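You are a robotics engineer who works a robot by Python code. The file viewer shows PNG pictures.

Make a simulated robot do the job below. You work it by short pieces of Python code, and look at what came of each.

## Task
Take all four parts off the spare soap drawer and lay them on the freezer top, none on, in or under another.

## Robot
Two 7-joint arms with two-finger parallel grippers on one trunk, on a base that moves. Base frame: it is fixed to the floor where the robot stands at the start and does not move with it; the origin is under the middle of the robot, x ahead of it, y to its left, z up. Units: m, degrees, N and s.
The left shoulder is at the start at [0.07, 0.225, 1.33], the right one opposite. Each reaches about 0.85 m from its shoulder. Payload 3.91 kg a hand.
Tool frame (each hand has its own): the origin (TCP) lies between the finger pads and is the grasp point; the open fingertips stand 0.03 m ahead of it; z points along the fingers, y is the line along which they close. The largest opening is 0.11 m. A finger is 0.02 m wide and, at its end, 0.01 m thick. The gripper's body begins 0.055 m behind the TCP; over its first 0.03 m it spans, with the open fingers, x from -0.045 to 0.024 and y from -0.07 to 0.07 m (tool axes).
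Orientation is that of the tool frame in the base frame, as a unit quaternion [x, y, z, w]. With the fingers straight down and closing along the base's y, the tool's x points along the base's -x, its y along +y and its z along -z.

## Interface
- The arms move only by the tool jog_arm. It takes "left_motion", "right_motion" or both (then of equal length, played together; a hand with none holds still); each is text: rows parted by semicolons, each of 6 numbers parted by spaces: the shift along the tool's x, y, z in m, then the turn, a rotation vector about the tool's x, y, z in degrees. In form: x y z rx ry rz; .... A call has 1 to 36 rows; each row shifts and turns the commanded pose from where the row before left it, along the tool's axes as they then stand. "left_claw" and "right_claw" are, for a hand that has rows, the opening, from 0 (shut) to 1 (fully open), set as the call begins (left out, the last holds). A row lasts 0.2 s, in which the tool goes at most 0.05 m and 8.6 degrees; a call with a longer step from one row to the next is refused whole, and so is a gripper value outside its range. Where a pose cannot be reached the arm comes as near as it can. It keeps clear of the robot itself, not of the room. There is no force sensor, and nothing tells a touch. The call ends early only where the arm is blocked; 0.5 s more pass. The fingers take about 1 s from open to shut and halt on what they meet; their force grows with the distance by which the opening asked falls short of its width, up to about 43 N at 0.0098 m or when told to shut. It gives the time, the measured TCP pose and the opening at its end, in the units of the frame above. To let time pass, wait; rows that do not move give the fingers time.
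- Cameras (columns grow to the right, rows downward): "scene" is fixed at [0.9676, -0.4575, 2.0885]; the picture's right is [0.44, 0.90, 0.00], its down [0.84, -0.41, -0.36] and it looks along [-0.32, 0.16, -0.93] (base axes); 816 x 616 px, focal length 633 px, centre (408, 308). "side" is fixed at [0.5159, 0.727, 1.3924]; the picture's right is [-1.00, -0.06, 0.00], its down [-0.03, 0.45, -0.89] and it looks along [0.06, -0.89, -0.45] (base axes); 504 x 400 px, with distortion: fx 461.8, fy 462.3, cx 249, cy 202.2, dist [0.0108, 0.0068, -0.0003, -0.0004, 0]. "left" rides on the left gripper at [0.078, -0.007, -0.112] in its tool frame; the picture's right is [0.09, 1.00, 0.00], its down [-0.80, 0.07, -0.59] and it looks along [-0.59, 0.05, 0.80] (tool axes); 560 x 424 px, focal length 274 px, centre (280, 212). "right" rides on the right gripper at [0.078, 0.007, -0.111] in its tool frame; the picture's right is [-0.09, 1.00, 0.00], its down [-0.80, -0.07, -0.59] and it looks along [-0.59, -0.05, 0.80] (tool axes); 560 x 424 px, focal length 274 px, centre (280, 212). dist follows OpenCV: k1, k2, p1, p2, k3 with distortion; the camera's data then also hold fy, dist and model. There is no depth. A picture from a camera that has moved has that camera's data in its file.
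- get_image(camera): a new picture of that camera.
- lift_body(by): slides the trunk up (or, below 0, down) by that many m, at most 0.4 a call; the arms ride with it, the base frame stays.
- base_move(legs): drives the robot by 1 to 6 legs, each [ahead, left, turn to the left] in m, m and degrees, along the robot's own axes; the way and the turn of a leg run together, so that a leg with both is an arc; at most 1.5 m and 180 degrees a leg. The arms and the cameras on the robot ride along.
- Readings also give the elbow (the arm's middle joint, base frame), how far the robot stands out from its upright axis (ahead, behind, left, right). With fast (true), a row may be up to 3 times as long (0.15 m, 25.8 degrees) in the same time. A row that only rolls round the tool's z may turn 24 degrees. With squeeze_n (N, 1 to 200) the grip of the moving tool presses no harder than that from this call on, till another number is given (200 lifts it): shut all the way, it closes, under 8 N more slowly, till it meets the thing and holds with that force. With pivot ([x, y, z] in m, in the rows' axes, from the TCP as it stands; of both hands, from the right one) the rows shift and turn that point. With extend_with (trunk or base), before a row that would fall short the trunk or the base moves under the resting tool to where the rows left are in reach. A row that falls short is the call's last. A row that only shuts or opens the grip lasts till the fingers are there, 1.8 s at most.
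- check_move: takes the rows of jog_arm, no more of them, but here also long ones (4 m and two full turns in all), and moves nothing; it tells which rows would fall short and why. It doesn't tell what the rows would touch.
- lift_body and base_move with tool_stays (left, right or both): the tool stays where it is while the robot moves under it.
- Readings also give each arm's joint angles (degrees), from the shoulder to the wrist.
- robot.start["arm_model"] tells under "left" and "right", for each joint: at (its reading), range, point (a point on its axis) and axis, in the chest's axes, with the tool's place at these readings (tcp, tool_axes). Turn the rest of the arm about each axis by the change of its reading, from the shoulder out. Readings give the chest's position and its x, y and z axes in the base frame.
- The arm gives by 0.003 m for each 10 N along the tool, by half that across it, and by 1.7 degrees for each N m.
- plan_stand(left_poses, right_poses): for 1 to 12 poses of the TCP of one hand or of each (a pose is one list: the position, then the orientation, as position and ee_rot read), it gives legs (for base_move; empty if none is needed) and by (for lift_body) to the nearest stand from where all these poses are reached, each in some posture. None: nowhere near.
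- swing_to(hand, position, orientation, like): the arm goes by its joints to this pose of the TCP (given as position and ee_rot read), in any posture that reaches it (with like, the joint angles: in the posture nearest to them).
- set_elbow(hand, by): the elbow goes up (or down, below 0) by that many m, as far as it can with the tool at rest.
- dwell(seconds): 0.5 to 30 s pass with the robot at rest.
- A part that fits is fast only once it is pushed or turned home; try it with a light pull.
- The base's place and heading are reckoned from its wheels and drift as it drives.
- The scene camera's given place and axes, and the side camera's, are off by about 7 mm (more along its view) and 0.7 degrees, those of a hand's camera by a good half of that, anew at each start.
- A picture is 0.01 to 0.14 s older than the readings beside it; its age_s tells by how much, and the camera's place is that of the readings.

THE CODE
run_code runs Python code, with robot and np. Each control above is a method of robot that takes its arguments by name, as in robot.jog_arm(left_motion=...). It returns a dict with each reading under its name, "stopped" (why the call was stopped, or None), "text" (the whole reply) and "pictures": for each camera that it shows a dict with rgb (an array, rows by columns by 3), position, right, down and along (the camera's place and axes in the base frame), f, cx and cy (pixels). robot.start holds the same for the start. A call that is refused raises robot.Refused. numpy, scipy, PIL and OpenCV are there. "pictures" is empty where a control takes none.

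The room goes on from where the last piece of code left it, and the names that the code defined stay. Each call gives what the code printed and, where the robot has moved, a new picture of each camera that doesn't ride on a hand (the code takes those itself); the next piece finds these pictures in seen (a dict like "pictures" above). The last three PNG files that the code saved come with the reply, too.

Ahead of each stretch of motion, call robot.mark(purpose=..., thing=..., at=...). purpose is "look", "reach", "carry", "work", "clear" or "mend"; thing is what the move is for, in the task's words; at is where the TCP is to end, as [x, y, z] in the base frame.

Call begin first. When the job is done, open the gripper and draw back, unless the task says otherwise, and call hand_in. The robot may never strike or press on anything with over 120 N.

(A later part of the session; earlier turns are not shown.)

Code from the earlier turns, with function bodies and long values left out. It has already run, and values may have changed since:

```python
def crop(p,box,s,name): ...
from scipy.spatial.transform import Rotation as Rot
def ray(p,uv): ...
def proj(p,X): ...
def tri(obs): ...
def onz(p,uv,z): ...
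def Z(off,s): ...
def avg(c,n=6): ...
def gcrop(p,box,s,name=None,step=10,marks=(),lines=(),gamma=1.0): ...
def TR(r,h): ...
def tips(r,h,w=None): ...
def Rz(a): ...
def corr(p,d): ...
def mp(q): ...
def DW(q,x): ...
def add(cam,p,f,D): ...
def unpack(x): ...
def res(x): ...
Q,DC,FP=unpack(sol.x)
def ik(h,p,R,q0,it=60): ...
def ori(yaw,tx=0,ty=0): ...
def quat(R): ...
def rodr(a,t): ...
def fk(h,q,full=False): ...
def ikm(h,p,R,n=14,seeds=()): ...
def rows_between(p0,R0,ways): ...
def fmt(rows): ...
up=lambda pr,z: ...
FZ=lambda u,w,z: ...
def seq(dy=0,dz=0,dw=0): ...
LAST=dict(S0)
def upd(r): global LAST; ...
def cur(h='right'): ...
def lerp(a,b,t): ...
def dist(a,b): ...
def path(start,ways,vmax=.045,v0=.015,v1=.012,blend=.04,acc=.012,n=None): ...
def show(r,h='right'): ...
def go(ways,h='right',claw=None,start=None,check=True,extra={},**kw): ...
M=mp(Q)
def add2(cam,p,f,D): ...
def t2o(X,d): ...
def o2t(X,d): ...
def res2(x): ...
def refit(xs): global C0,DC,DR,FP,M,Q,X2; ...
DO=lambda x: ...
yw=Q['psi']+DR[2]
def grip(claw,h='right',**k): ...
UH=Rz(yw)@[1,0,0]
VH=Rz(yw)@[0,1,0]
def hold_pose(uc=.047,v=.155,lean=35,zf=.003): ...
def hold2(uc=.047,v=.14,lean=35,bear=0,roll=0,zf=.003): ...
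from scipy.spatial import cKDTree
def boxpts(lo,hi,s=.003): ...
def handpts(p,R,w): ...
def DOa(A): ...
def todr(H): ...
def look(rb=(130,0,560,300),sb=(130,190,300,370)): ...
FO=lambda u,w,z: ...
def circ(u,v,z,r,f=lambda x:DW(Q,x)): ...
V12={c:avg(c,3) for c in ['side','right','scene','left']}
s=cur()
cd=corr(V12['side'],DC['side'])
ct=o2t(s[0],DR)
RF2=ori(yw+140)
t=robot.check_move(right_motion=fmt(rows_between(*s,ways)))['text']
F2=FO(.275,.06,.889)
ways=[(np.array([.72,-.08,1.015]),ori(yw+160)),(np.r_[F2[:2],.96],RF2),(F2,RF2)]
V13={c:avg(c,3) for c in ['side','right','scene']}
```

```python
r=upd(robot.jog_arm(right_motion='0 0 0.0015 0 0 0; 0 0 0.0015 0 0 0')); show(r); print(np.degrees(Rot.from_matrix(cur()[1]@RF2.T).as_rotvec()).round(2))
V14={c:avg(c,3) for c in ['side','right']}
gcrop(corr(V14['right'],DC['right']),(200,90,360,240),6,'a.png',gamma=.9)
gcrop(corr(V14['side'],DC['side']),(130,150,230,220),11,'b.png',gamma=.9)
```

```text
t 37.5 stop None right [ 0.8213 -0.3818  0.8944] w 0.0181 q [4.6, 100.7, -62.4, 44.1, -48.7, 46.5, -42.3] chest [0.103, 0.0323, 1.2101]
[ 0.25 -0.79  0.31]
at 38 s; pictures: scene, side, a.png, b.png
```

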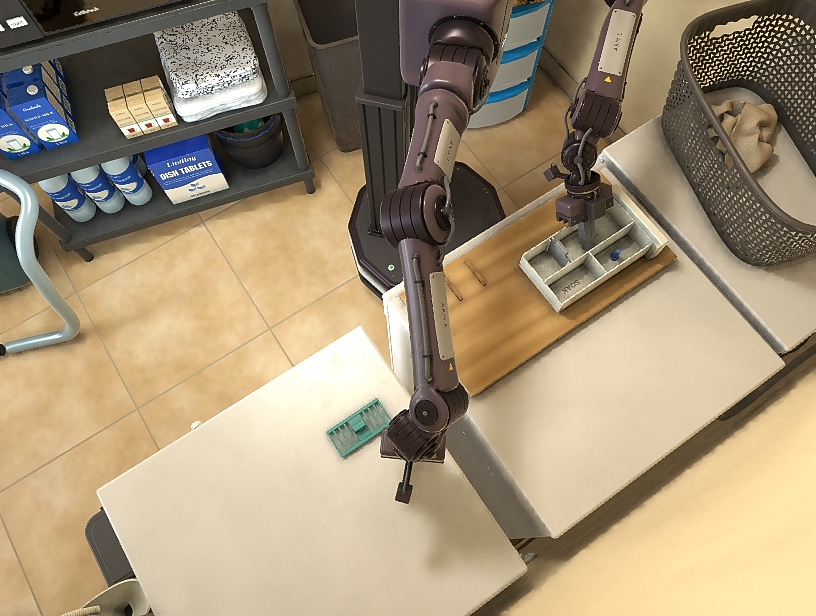

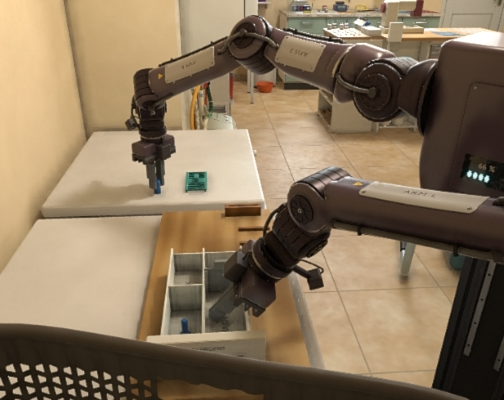

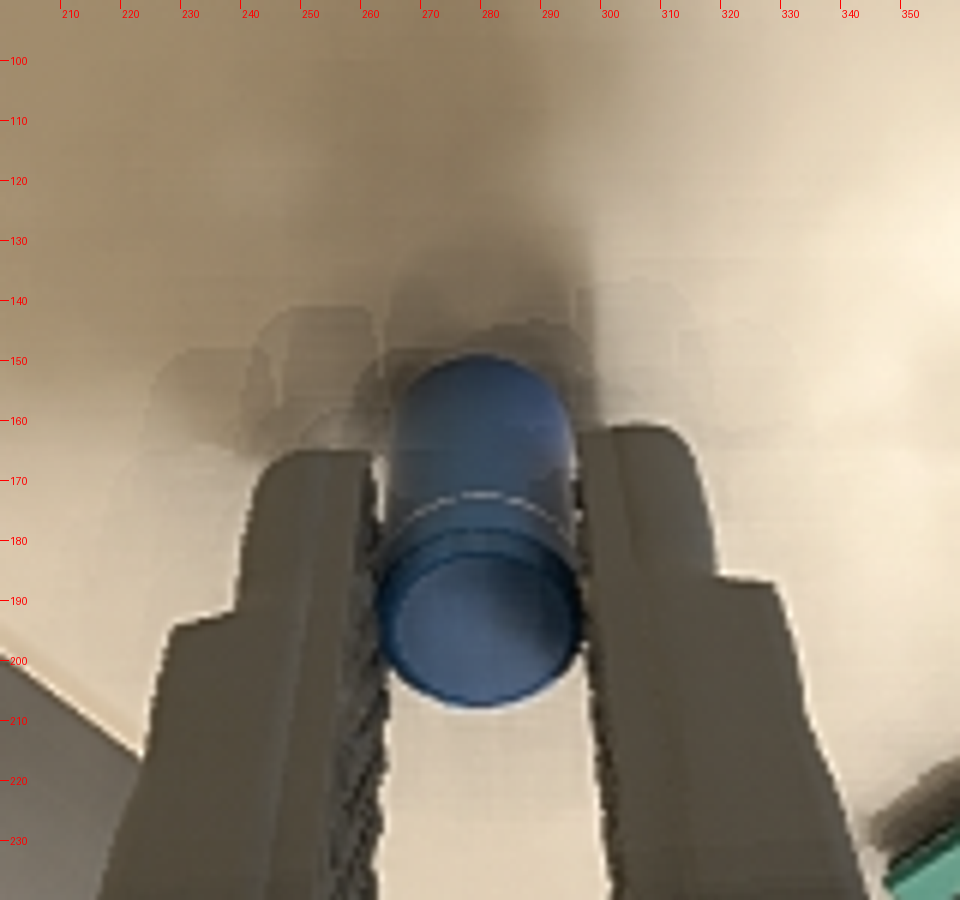

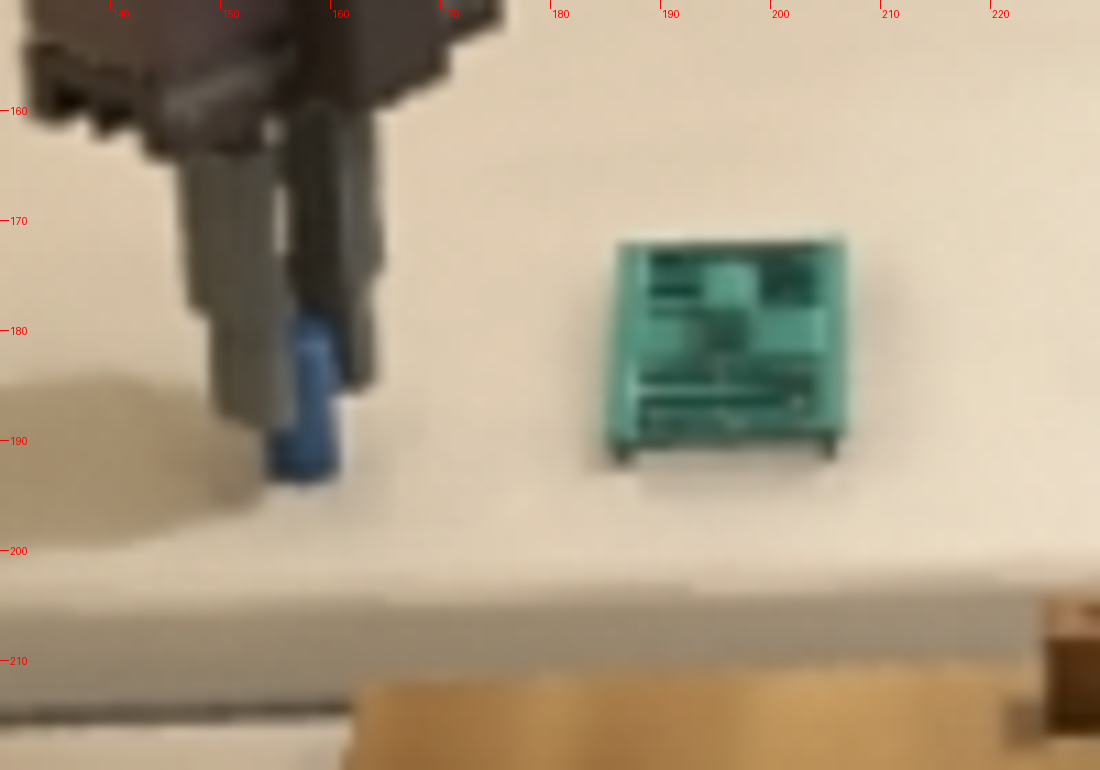

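```python
ZF=.8445
robot.mark(purpose='clear',thing='blue siphon cap of the soap drawer',at=list(cur()[0]+[0,0,.06]))
r=upd(robot.jog_arm(right_motion='0 0 -0.0065 0 0 0')); show(r); print(np.degrees(Rot.from_matrix(cur()[1]@RF2.T).as_rotvec()).round(2))
if r['right_position'][2]<.897: r=grip(.45); print(np.degrees(Rot.from_matrix(cur()[1]@RF2.T).as_rotvec()).round(2))
# drawer shift since the fit, from the fixed side camera and the cap
SH=np.array([.0012,-.0012,0])
DN=lambda x:DO(np.array(x)+SH)
RDV=ori(yw+90,0,-45)
corner=DN(((Q['t0']+Q['t1'])/2,(Q['tv0']+Q['tv1'])/2,Q['H']+.002)); G3=corner-RDV@[.01,0,.03]
print(G3.round(4),'clear',round(cKDTree(handpts(*cur('left'),0)).query(handpts(G3,RDV,.05))[0].min()*1000))
s=cur(); LAYR=ori(yw+115,0,29); LAYP=FO(.15,.235,.878)
w1=[(s[0]+[0,0,.075],s[1]),(np.array([.70,-.16,1.01]),ori(yw+105,0,-18)),(G3-RDV[:,2]*.06+[0,0,.01],RDV),(G3,RDV)]
w2=[(G3+[0,0,.075],RDV),(np.array([.69,-.15,1.04]),ori(yw+100,0,-10)),(LAYP+[0,0,.085],LAYR),(LAYP,LAYR)]
print(robot.check_move(right_motion=fmt(rows_between(*s,w1+w2)))['text'])
V15={c:avg(c,2) for c in ['right']}; gcrop(V15['right'],(200,90,360,240),5,'a.png')
```

```text
t 38.0 stop None right [ 0.8205 -0.3821  0.8949] w 0.0181 q [5.5, 101.1, -63.3, 44.6, -48.7, 46.5, -42.3] chest [0.1049, 0.0314, 1.2102]
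[ 0.31 -0.57  0.31]
t 39.7 stop None right [ 0.8183 -0.3818  0.8931] w 0.05 q [4.4, 101.0, -62.1, 44.8, -49.5, 46.2, -42.5] chest [0.106, 0.0314, 1.2099]
[0.03 0.11 0.31]
[0.5954 0.0544 0.9547] clear 12
every row is in reach
at 40 s; pictures: scene, side, a.png
```

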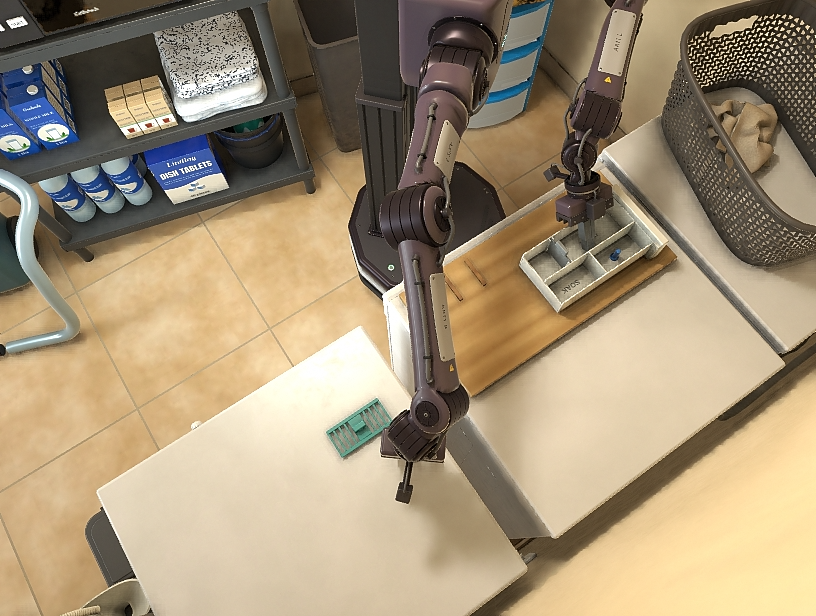

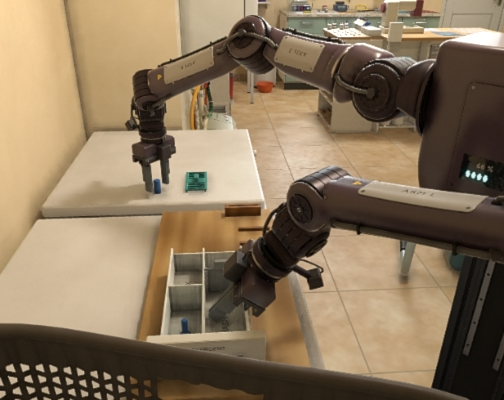

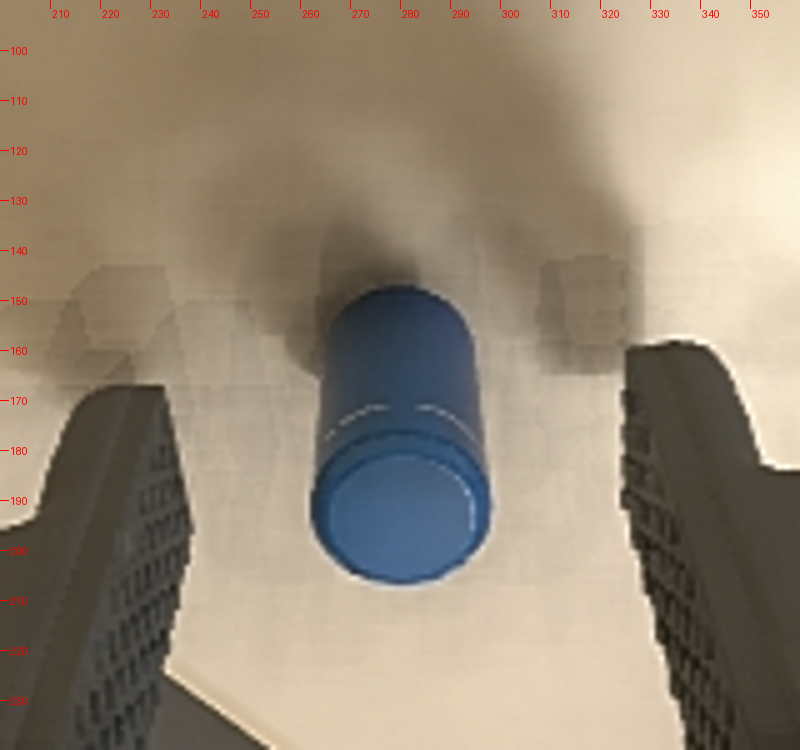

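```python
Hl=cKDTree(handpts(*cur('left'),0))
print('lift clear',[round(Hl.query(handpts(G3+[0,0,dz],RDV,.03))[0].min()*1000) for dz in(0,.02,.04,.06,.08)])
s=cur(); PRE3=G3-RDV[:,2]*.035+[0,0,.008]
w1=[(s[0]+[0,0,.08],s[1]),(np.array([.70,-.16,1.01]),ori(yw+105,0,-18)),(G3-RDV[:,2]*.09+[0,0,.012],RDV),(PRE3,RDV)]
print('path clear',min(round(Hl.query(handpts(*p_,.05))[0].min()*1000) for p_ in path(s,w1,blend=.05)[-5:]))
robot.mark(purpose='reach',thing='grey divider of the soap drawer',at=list(G3))
go(w1,blend=.05,v1=.008); show(LAST,'left')
V16={c:avg(c,3) for c in ['side','right']}; R16=dict(LAST)
tb=[(Q['t0'],Q['tv0']),(Q['t1'],Q['tv0']),(Q['t1'],Q['tv1']),(Q['t0'],Q['tv1'])]
TL=[(DN((*tb[i],Q['Ht'])),DN((*tb[(i+1)%4],Q['Ht']))) for i in range(4)]+[(DN((*tb[i],Q['Ht'])),DN((*tb[i],Q['H']))) for i in (0,1)]
gcrop(corr(V16['right'],DC['right']),(170,70,390,250),6,'a.png',gamma=.8,lines=TL,marks=tips(LAST,'right'))
gcrop(corr(V16['side'],DC['side']),(150,180,300,330),7,'b.png',gamma=.7)
```

```text
lift clear [17, 6, 8, 14, 25]
path clear 32
t 43.9 stop None right [0.6017 0.0303 0.9868] w 0.05 q [79.7, 127.9, -91.3, 130.1, -44.1, 29.2, 53.0] chest [0.1056, 0.0302, 1.2112]
  rows 15 err mm [ 2.8  0.5 -0.7] deg [ 0.12 -0.34 -0.27]
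t 43.9 stop None left [0.5856 0.1406 0.9049] w 0.0001 q [84.3, -18.4, -102.2, 77.7, -48.5, -26.6, 134.5] chest [0.1056, 0.0302, 1.2112]
at 44 s; pictures: scene, side, a.png, b.png
```

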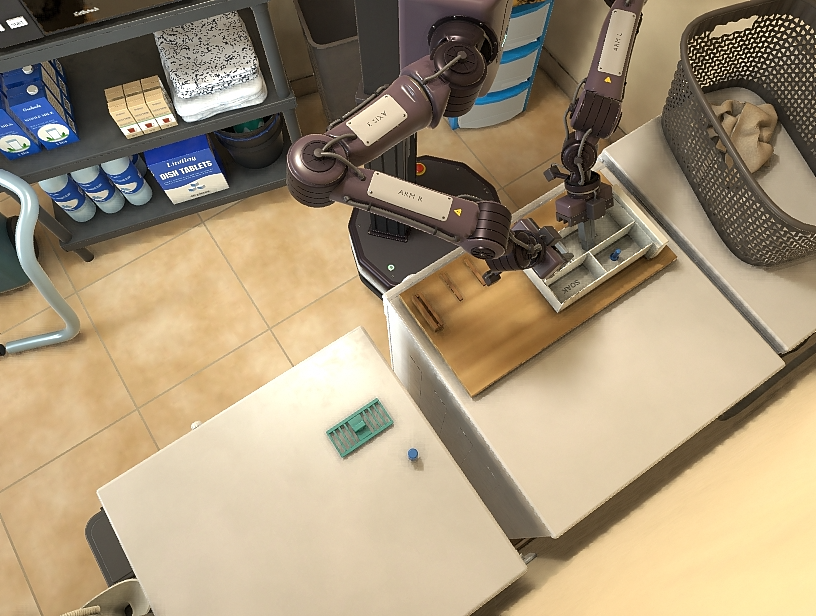

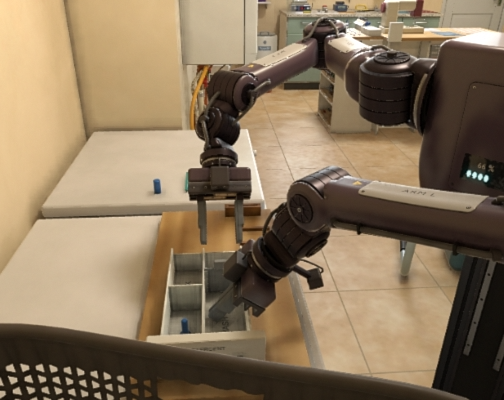

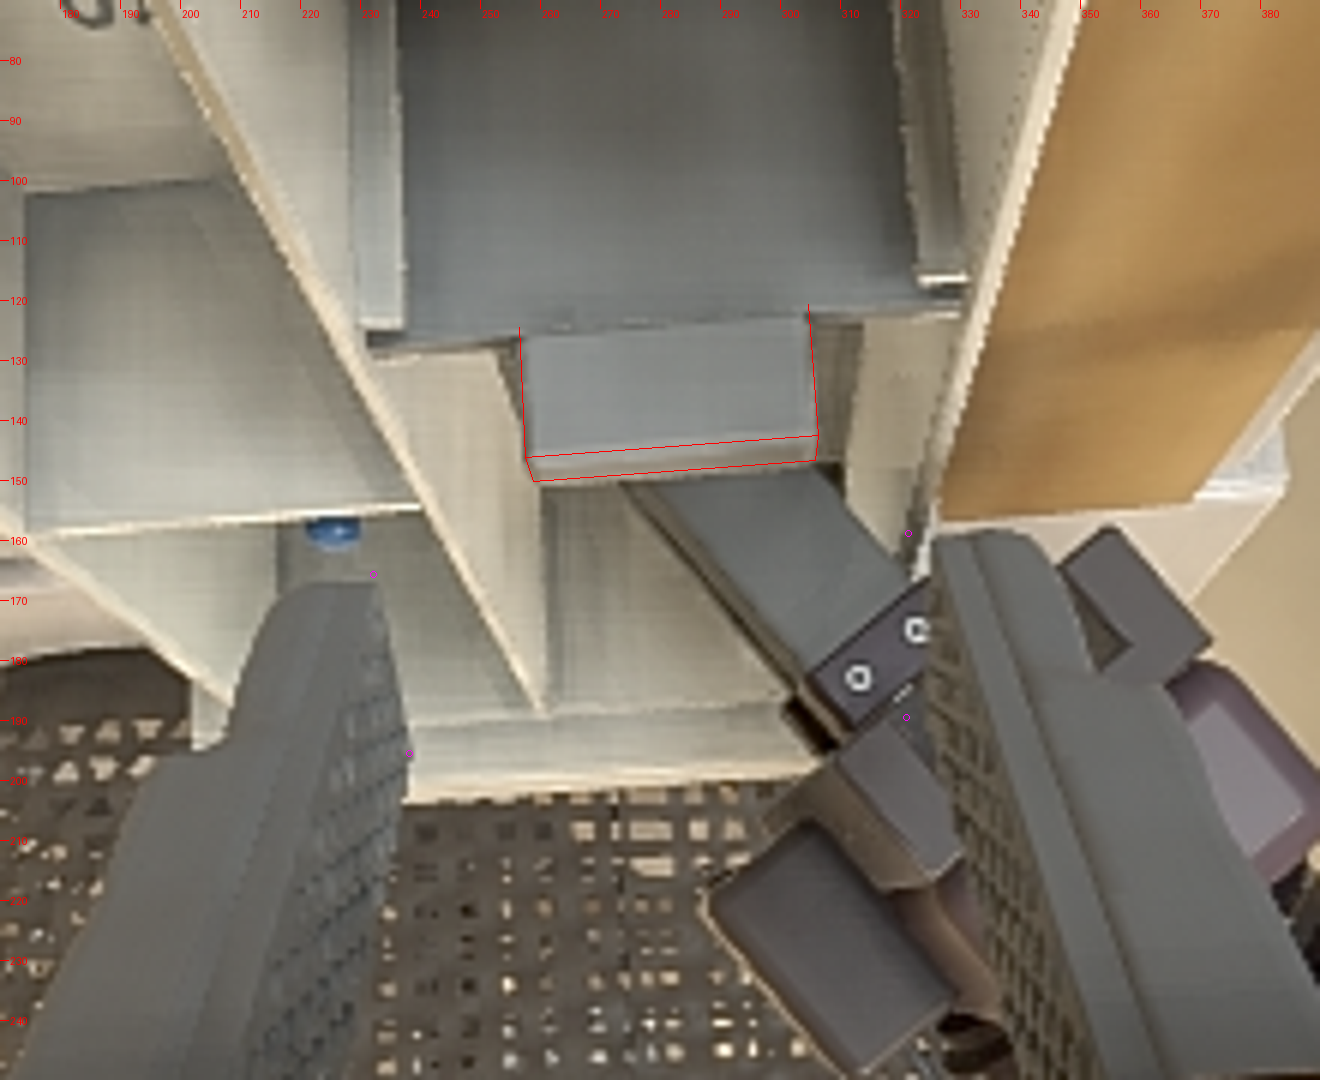

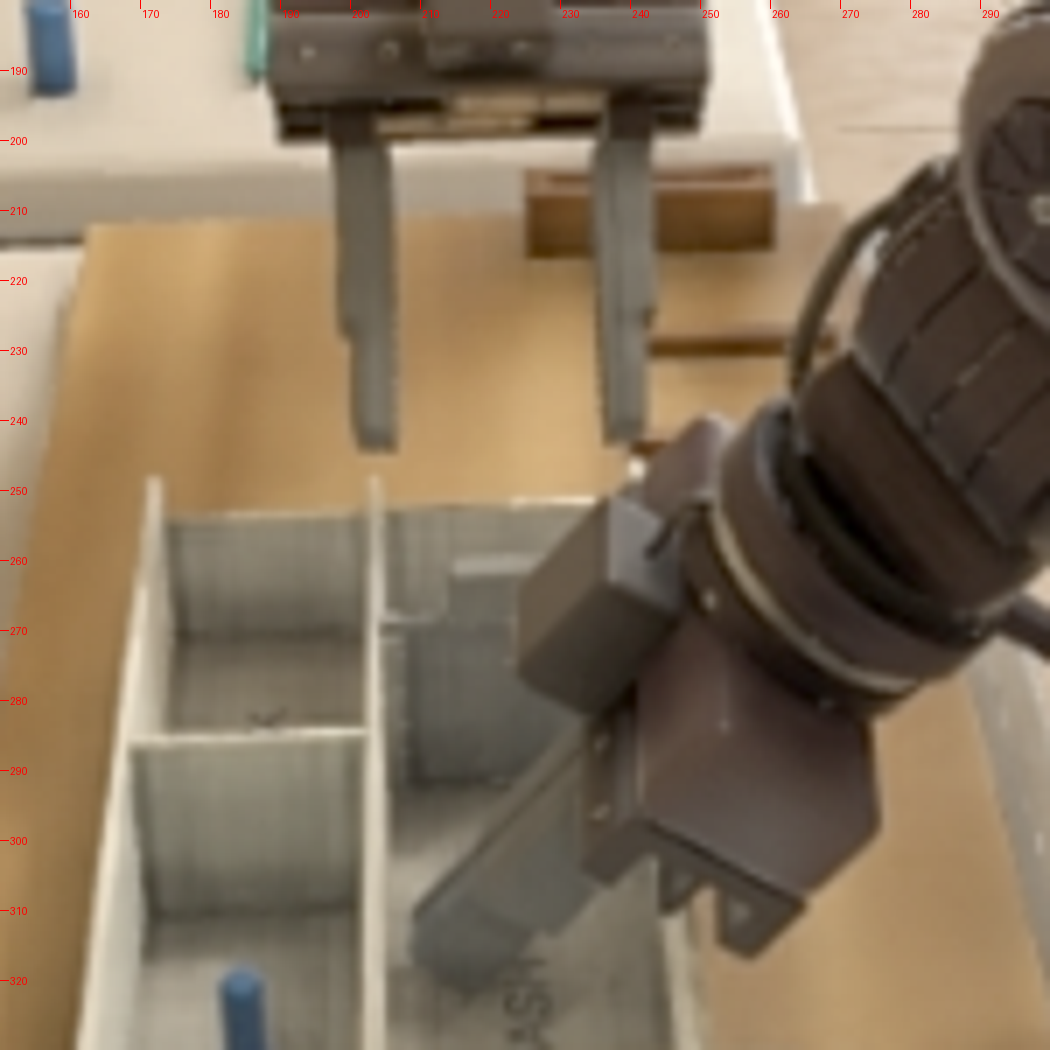

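```python
G3b=G3-VH*.002+UH*.0007
go([(G3b-RDV[:,2]*.012+[0,0,.004],RDV),(G3b,RDV)],claw=.40,vmax=.018,v1=.005,acc=.005,blend=.01); show(LAST,'left')
V17={c:avg(c,3) for c in ['side','right']}
gcrop(corr(V17['right'],DC['right']),(190,110,390,270),6,'a.png',gamma=.8,lines=TL,marks=tips(LAST,'right'))
gcrop(corr(V17['side'],DC['side']),(170,200,290,320),8,'b.png',gamma=.7)
```

```text
t 45.0 stop None right [0.5961 0.0523 0.9542] w 0.0441 q [79.0, 122.6, -97.4, 129.6, -38.7, 23.4, 53.3] chest [0.1059, 0.0303, 1.2112]
  rows 4 err mm [-0.3 -0.2 -0.5] deg [-0.27  0.02  0.06]
t 45.0 stop None left [0.5856 0.1406 0.9049] w 0.0001 q [84.3, -18.4, -102.2, 77.7, -48.6, -26.7, 134.5] chest [0.1059, 0.0303, 1.2112]
at 45 s; pictures: scene, side, a.png, b.png
```

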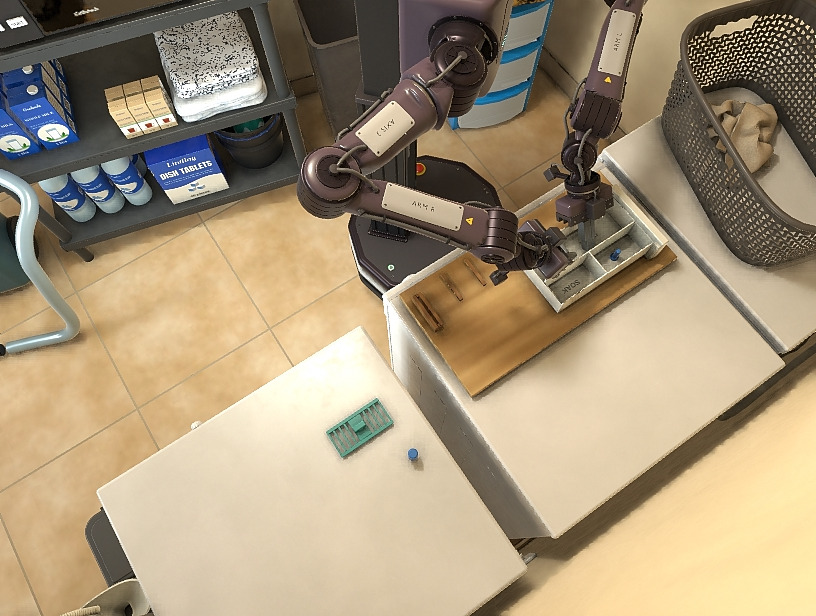

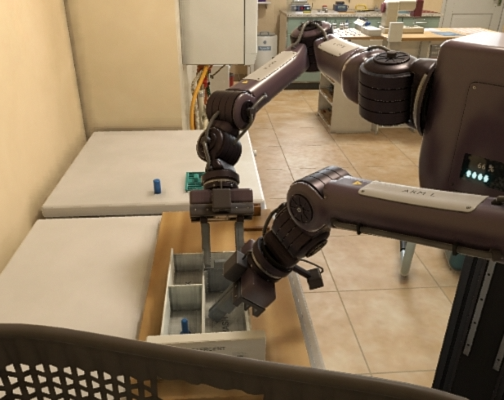

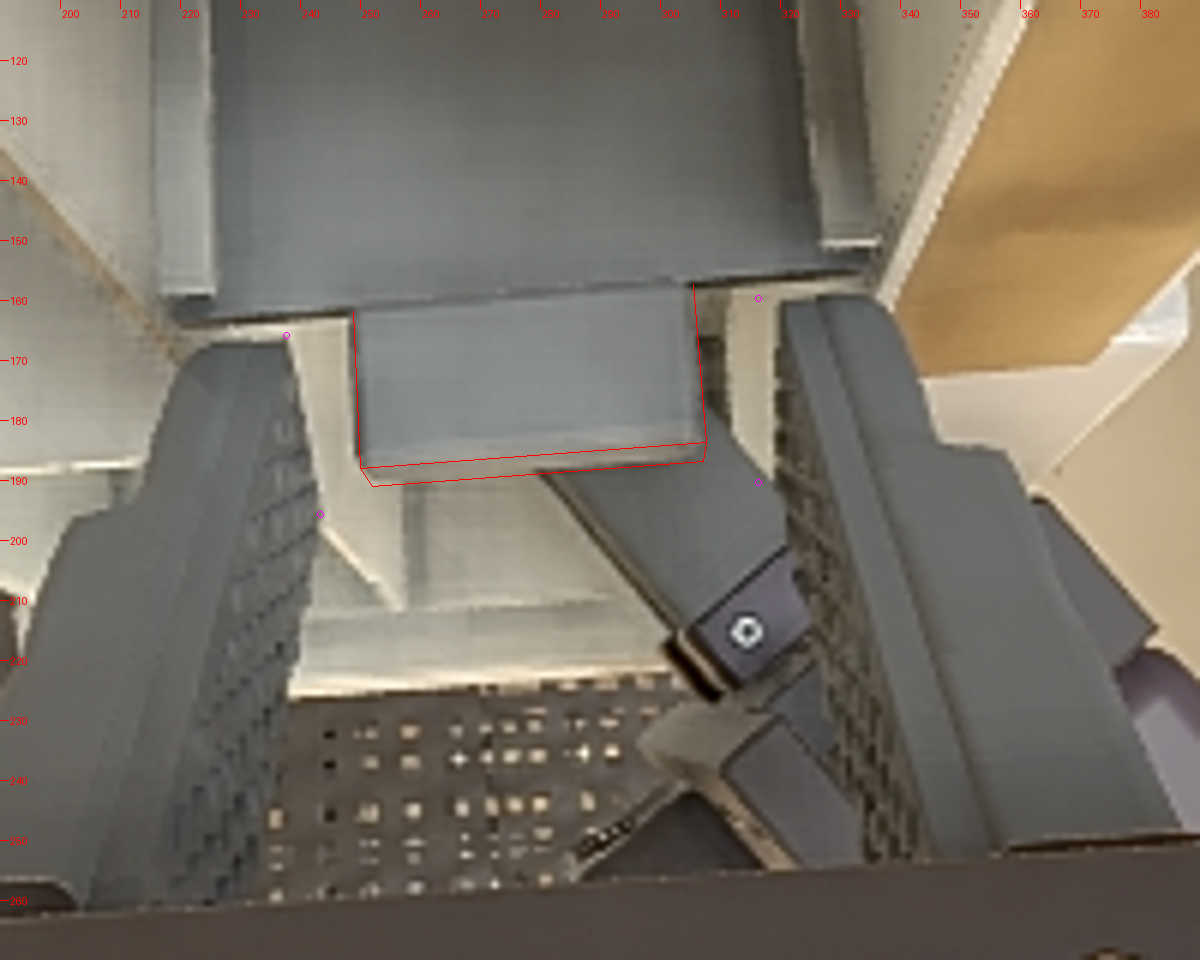

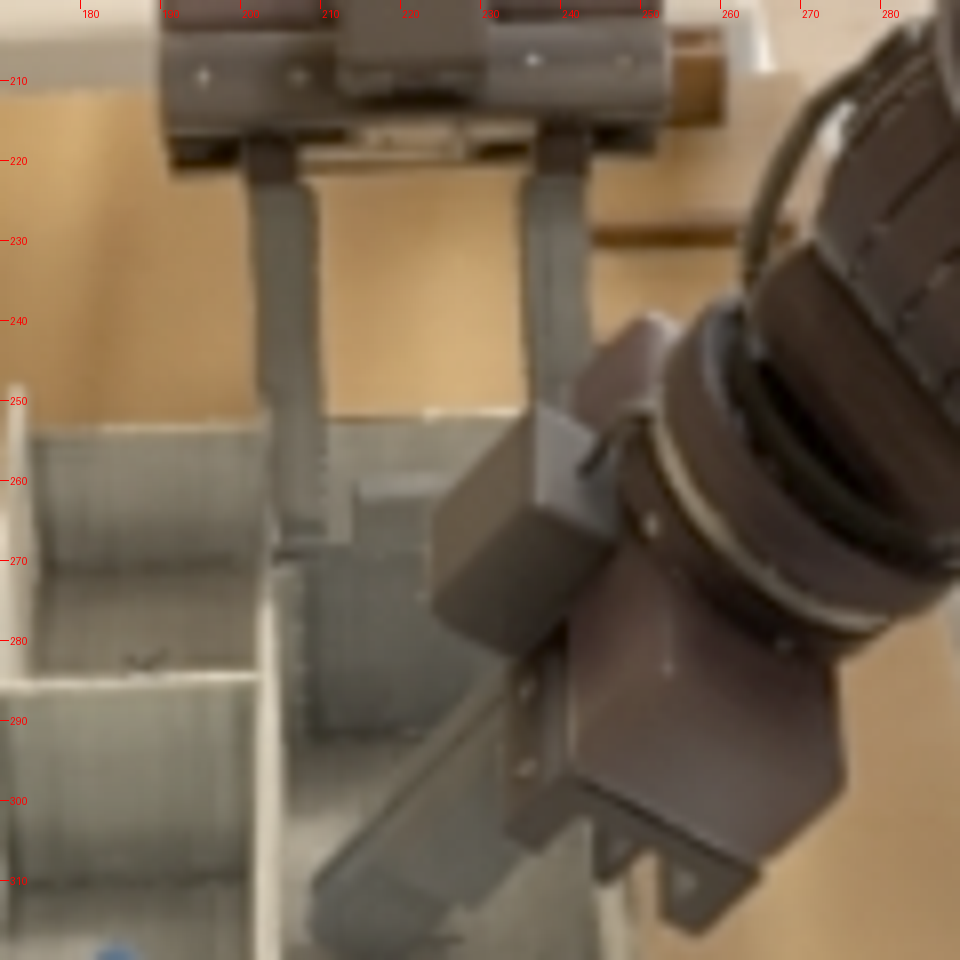

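```python
robot.mark(purpose='work',thing='grey divider of the soap drawer',at=list(G3b+[0,0,.07]))
r=upd(robot.jog_arm(right_motion='0 -0.001 0 0 0 0; 0 0 0 0 0 0',right_claw=0)); show(r)
S3=cur()
if .026<r['right_width']<.034:
    go([(S3[0]+[0,0,.022],S3[1])],vmax=.005,v0=.003,v1=.005); show(LAST,'left')
V18=look(rb=(150,20,430,280),sb=(150,180,300,340))
```

```text
t 46.2 stop None right [0.5964 0.054  0.9547] w 0.0307 q [78.9, 122.3, -97.5, 129.3, -38.6, 23.4, 53.4] chest [0.1056, 0.0303, 1.2112]
t 47.5 stop None right [0.5959 0.0529 0.9744] w 0.0307 q [81.7, 123.9, -95.0, 130.6, -42.7, 24.6, 54.7] chest [0.1061, 0.0319, 1.2129]
  rows 5 err mm [-0.5 -1.1 -2.3] deg [-0.07 -0.08 -0.03]
t 47.5 stop None left [0.5856 0.1406 0.9049] w 0.0001 q [84.1, -18.4, -102.5, 77.5, -48.2, -26.7, 134.3] chest [0.1061, 0.0319, 1.2129]
at 48 s; pictures: scene, side, a.png, b.png
```

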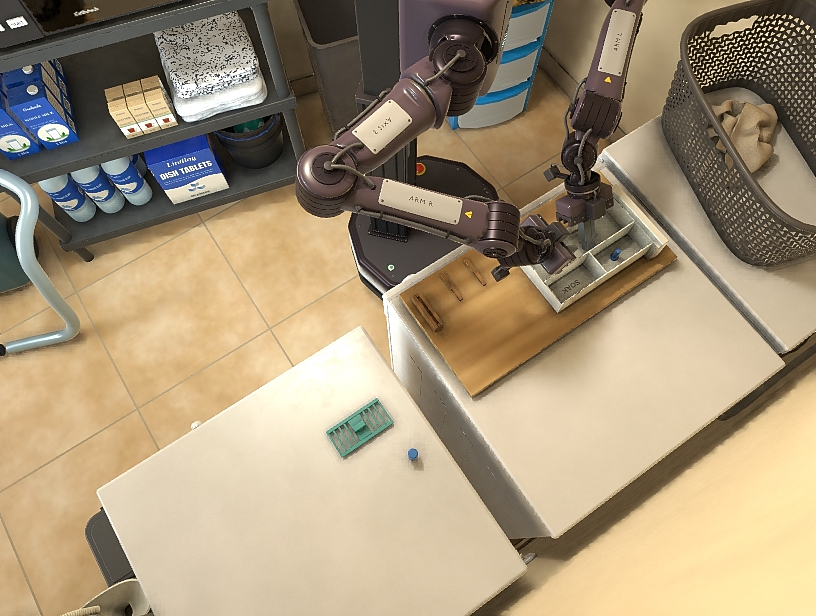

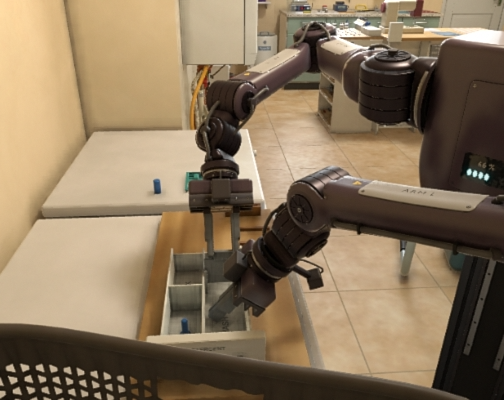

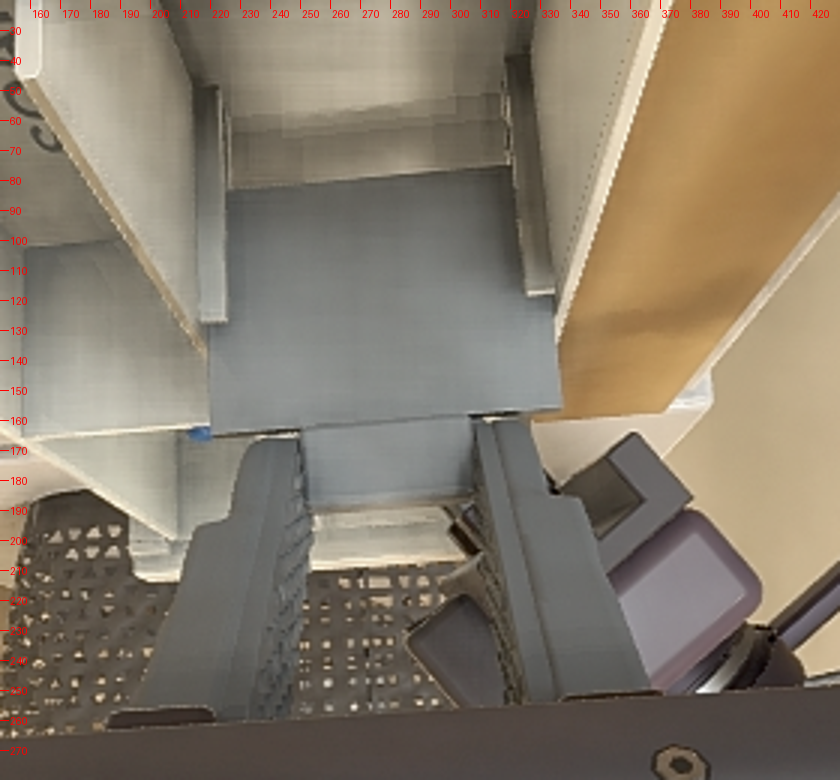

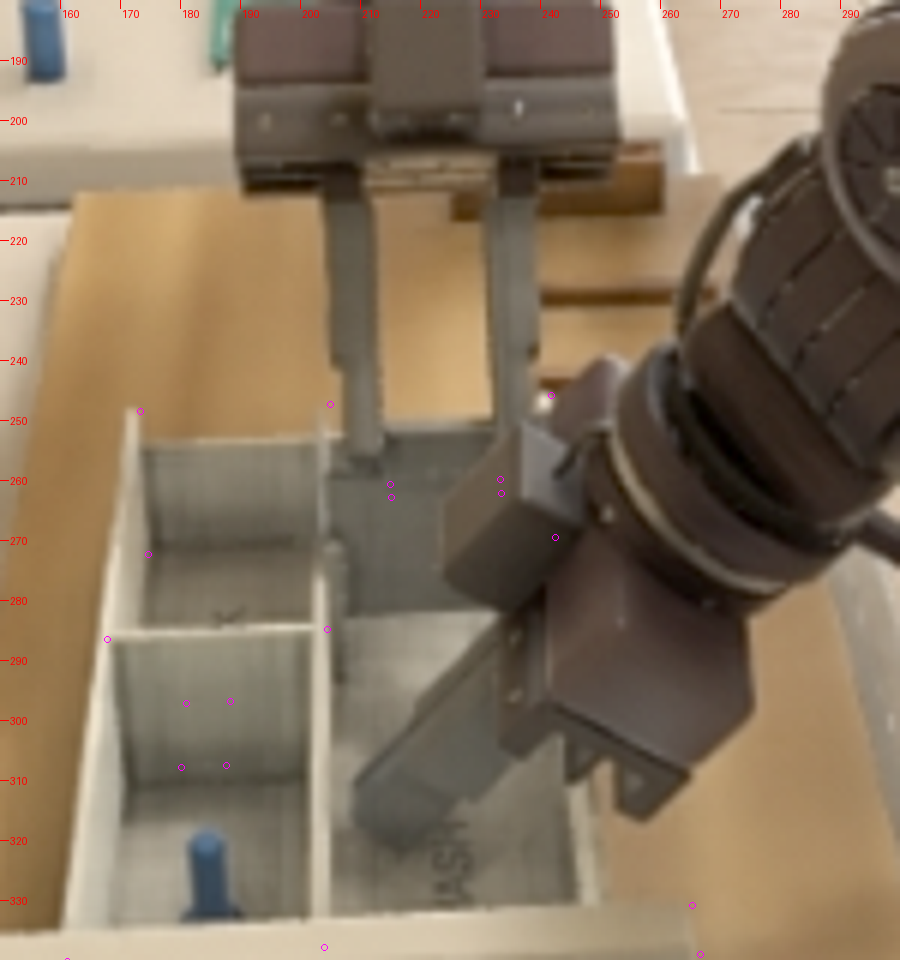

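```python
edge_t=S3[1].T@(DN((.0361,.0705,.003))-S3[0]); edge_t[1]=0
s=cur(); print('edge in tool',edge_t.round(4),'px',proj(corr(V18['right'],DC['right']),s[0]+s[1]@edge_t).round(1))
for b in np.arange(25,45,.5):
    R=ori(yw+115,0,b); dz=(R@[-.01,0,.03])[2]-((R@edge_t)[2]-.0015)
    if dz<.003: break
LAYR=ori(yw+115,0,b); LAYP=FO(.14,.235,0); LAYP[2]=ZF+.0015-(LAYR@edge_t)[2]; print(b,dz,LAYP.round(4),(LAYP+LAYR@edge_t).round(3))
w2=[(s[0]+[0,0,.07],s[1]),(np.array([.68,-.17,1.045]),ori(yw+100,0,-12)),(LAYP+[0,0,.10],LAYR),(LAYP+[0,0,.015],LAYR)]
pa=path(s,w2,v0=.008,v1=.008,acc=.007,blend=.03); print([ (p_[0]-s[0]).round(3).tolist() for p_ in pa[:5]],len(pa))
robot.mark(purpose='carry',thing='grey divider of the soap drawer',at=list(LAYP))
go(w2,v0=.008,v1=.008,acc=.007,blend=.03); show(LAST,'left')
V19={c:avg(c,3) for c in ['side','right']}; s=cur()
gcrop(corr(V19['right'],DC['right']),(150,20,430,280),4,'a.png',gamma=.9,marks=[s[0]+s[1]@edge_t])
gcrop(corr(V19['side'],DC['side']),(140,110,260,210),9,'b.png',gamma=.9)
```

```text
edge in tool [0.0467 0.     0.0678] px [272.3  78. ]
32.5 0.0028997267193944416 [ 0.7087 -0.5738  0.8781] [ 0.75  -0.637  0.846]
[[0.0, 0.0, 0.012], [0.0, 0.0, 0.031], [0.001, -0.003, 0.056], [0.011, -0.029, 0.07], [0.025, -0.066, 0.07]] 22
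t 52.4 stop None right [ 0.7113 -0.573   0.892 ] w 0.0307 q [57.4, 123.8, -118.9, 68.7, -25.3, 4.9, -21.5] chest [0.1064, 0.0299, 1.2107]
  rows 22 err mm [ 2.6  0.8 -1.1] deg [ 0.21 -0.12  0.08]
t 52.4 stop None left [0.5857 0.1405 0.9049] w 0.0001 q [84.3, -18.1, -102.3, 77.9, -48.4, -26.7, 134.4] chest [0.1064, 0.0299, 1.2107]
at 52 s; pictures: scene, side, a.png, b.png
```

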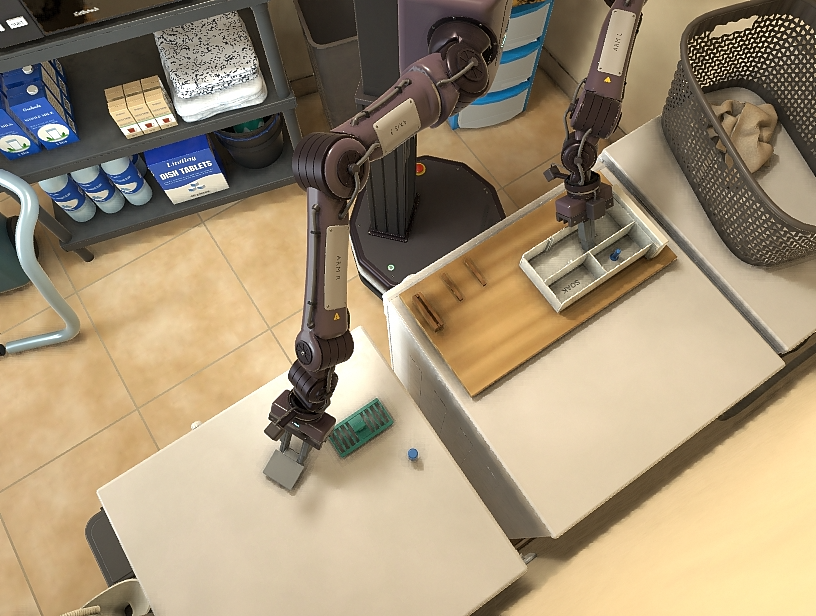

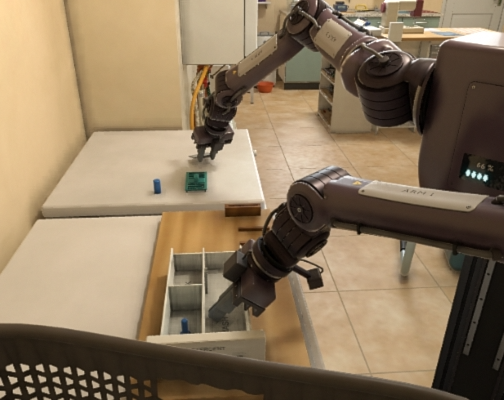

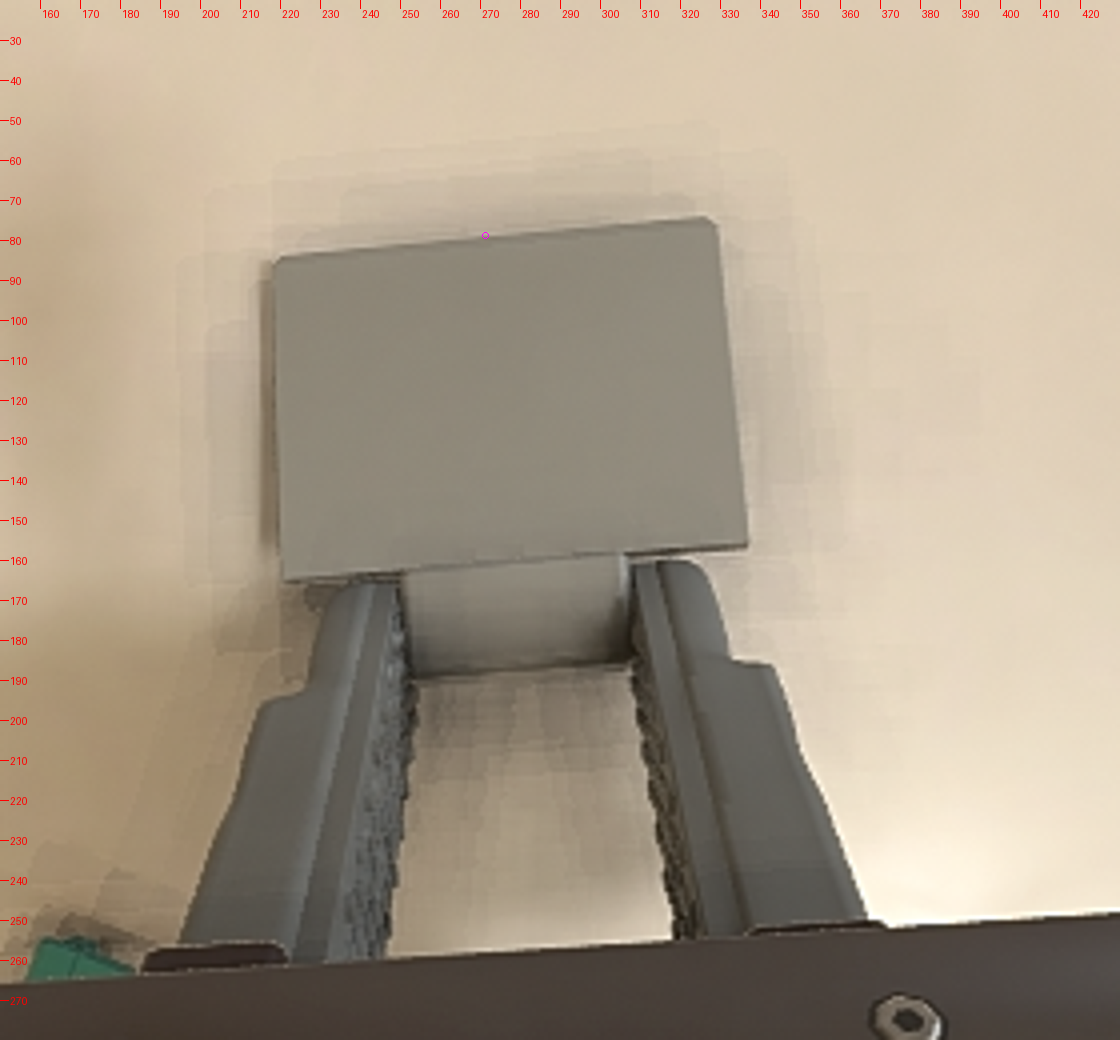

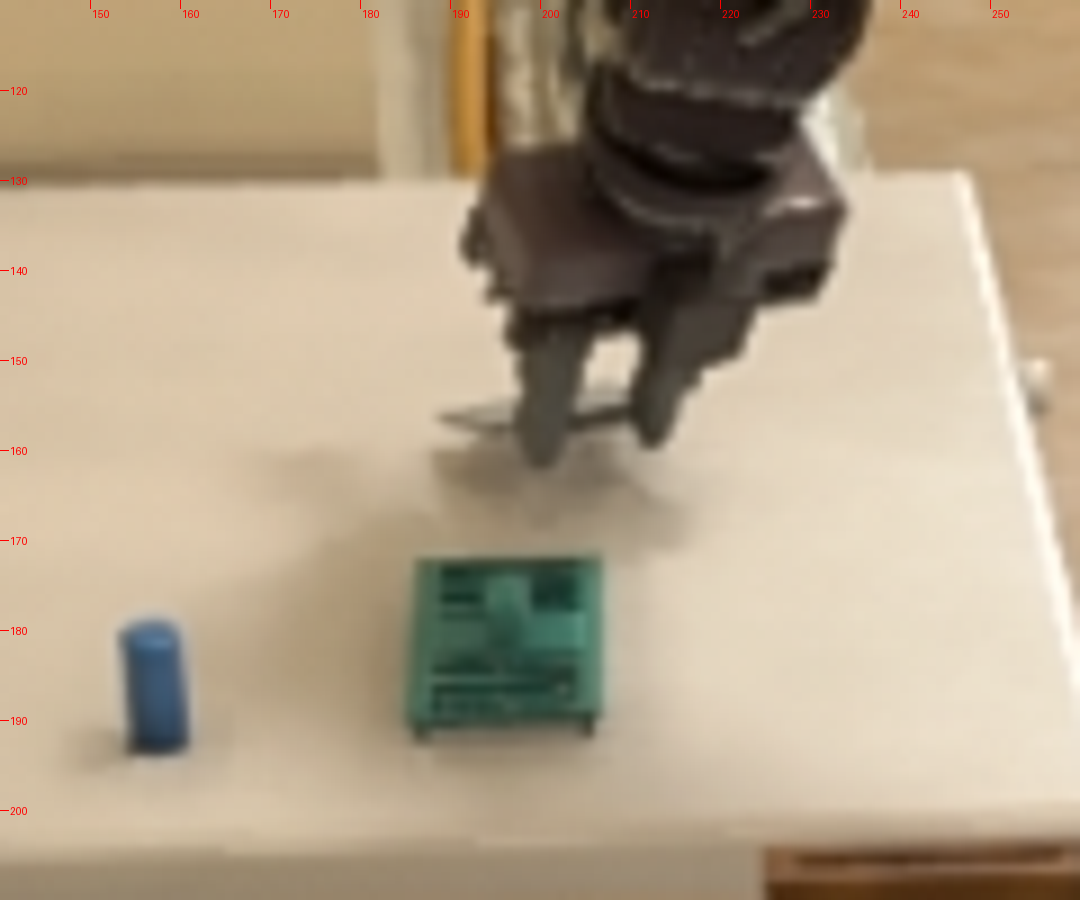

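```python
s=cur()
go([(np.r_[s[0][:2],LAYP[2]-.0006],s[1])],vmax=.007,v0=.006,v1=.003,acc=.003)
robot.mark(purpose='clear',thing='grey divider of the soap drawer',at=list(cur()[0]+[0,0,.06]))
grip(.43)
V20={c:avg(c,3) for c in ['side','right','scene']}
gcrop(corr(V20['right'],DC['right']),(150,20,430,280),3,'a.png',gamma=.9)
gcrop(corr(V20['scene'],DC['scene']),(575,170,685,275),10,'b.png',gamma=.9,marks=[DW(Q,np.array(M[k])+SH) for k in M if k[0]=='p'])
gcrop(corr(V20['side'],DC['side']),(135,300,285,370),9,'c.png',gamma=.8,marks=[DW(Q,np.array(M[k])+SH) for k in M if k[0]=='p'])
```

```text
t 53.4 stop None right [ 0.7116 -0.5723  0.8785] w 0.0307 q [59.3, 122.3, -121.8, 67.6, -23.9, 4.3, -20.9] chest [0.1062, 0.03, 1.2107]
  rows 3 err mm [0.3 0.7 1. ] deg [-0.21  0.15  0.09]
t 54.7 stop None right [ 0.7117 -0.5721  0.878 ] w 0.0475 q [59.1, 122.0, -121.8, 67.2, -24.2, 4.9, -20.9] chest [0.1063, 0.03, 1.2107]
at 55 s; pictures: scene, side, a.png, b.png, c.png
```

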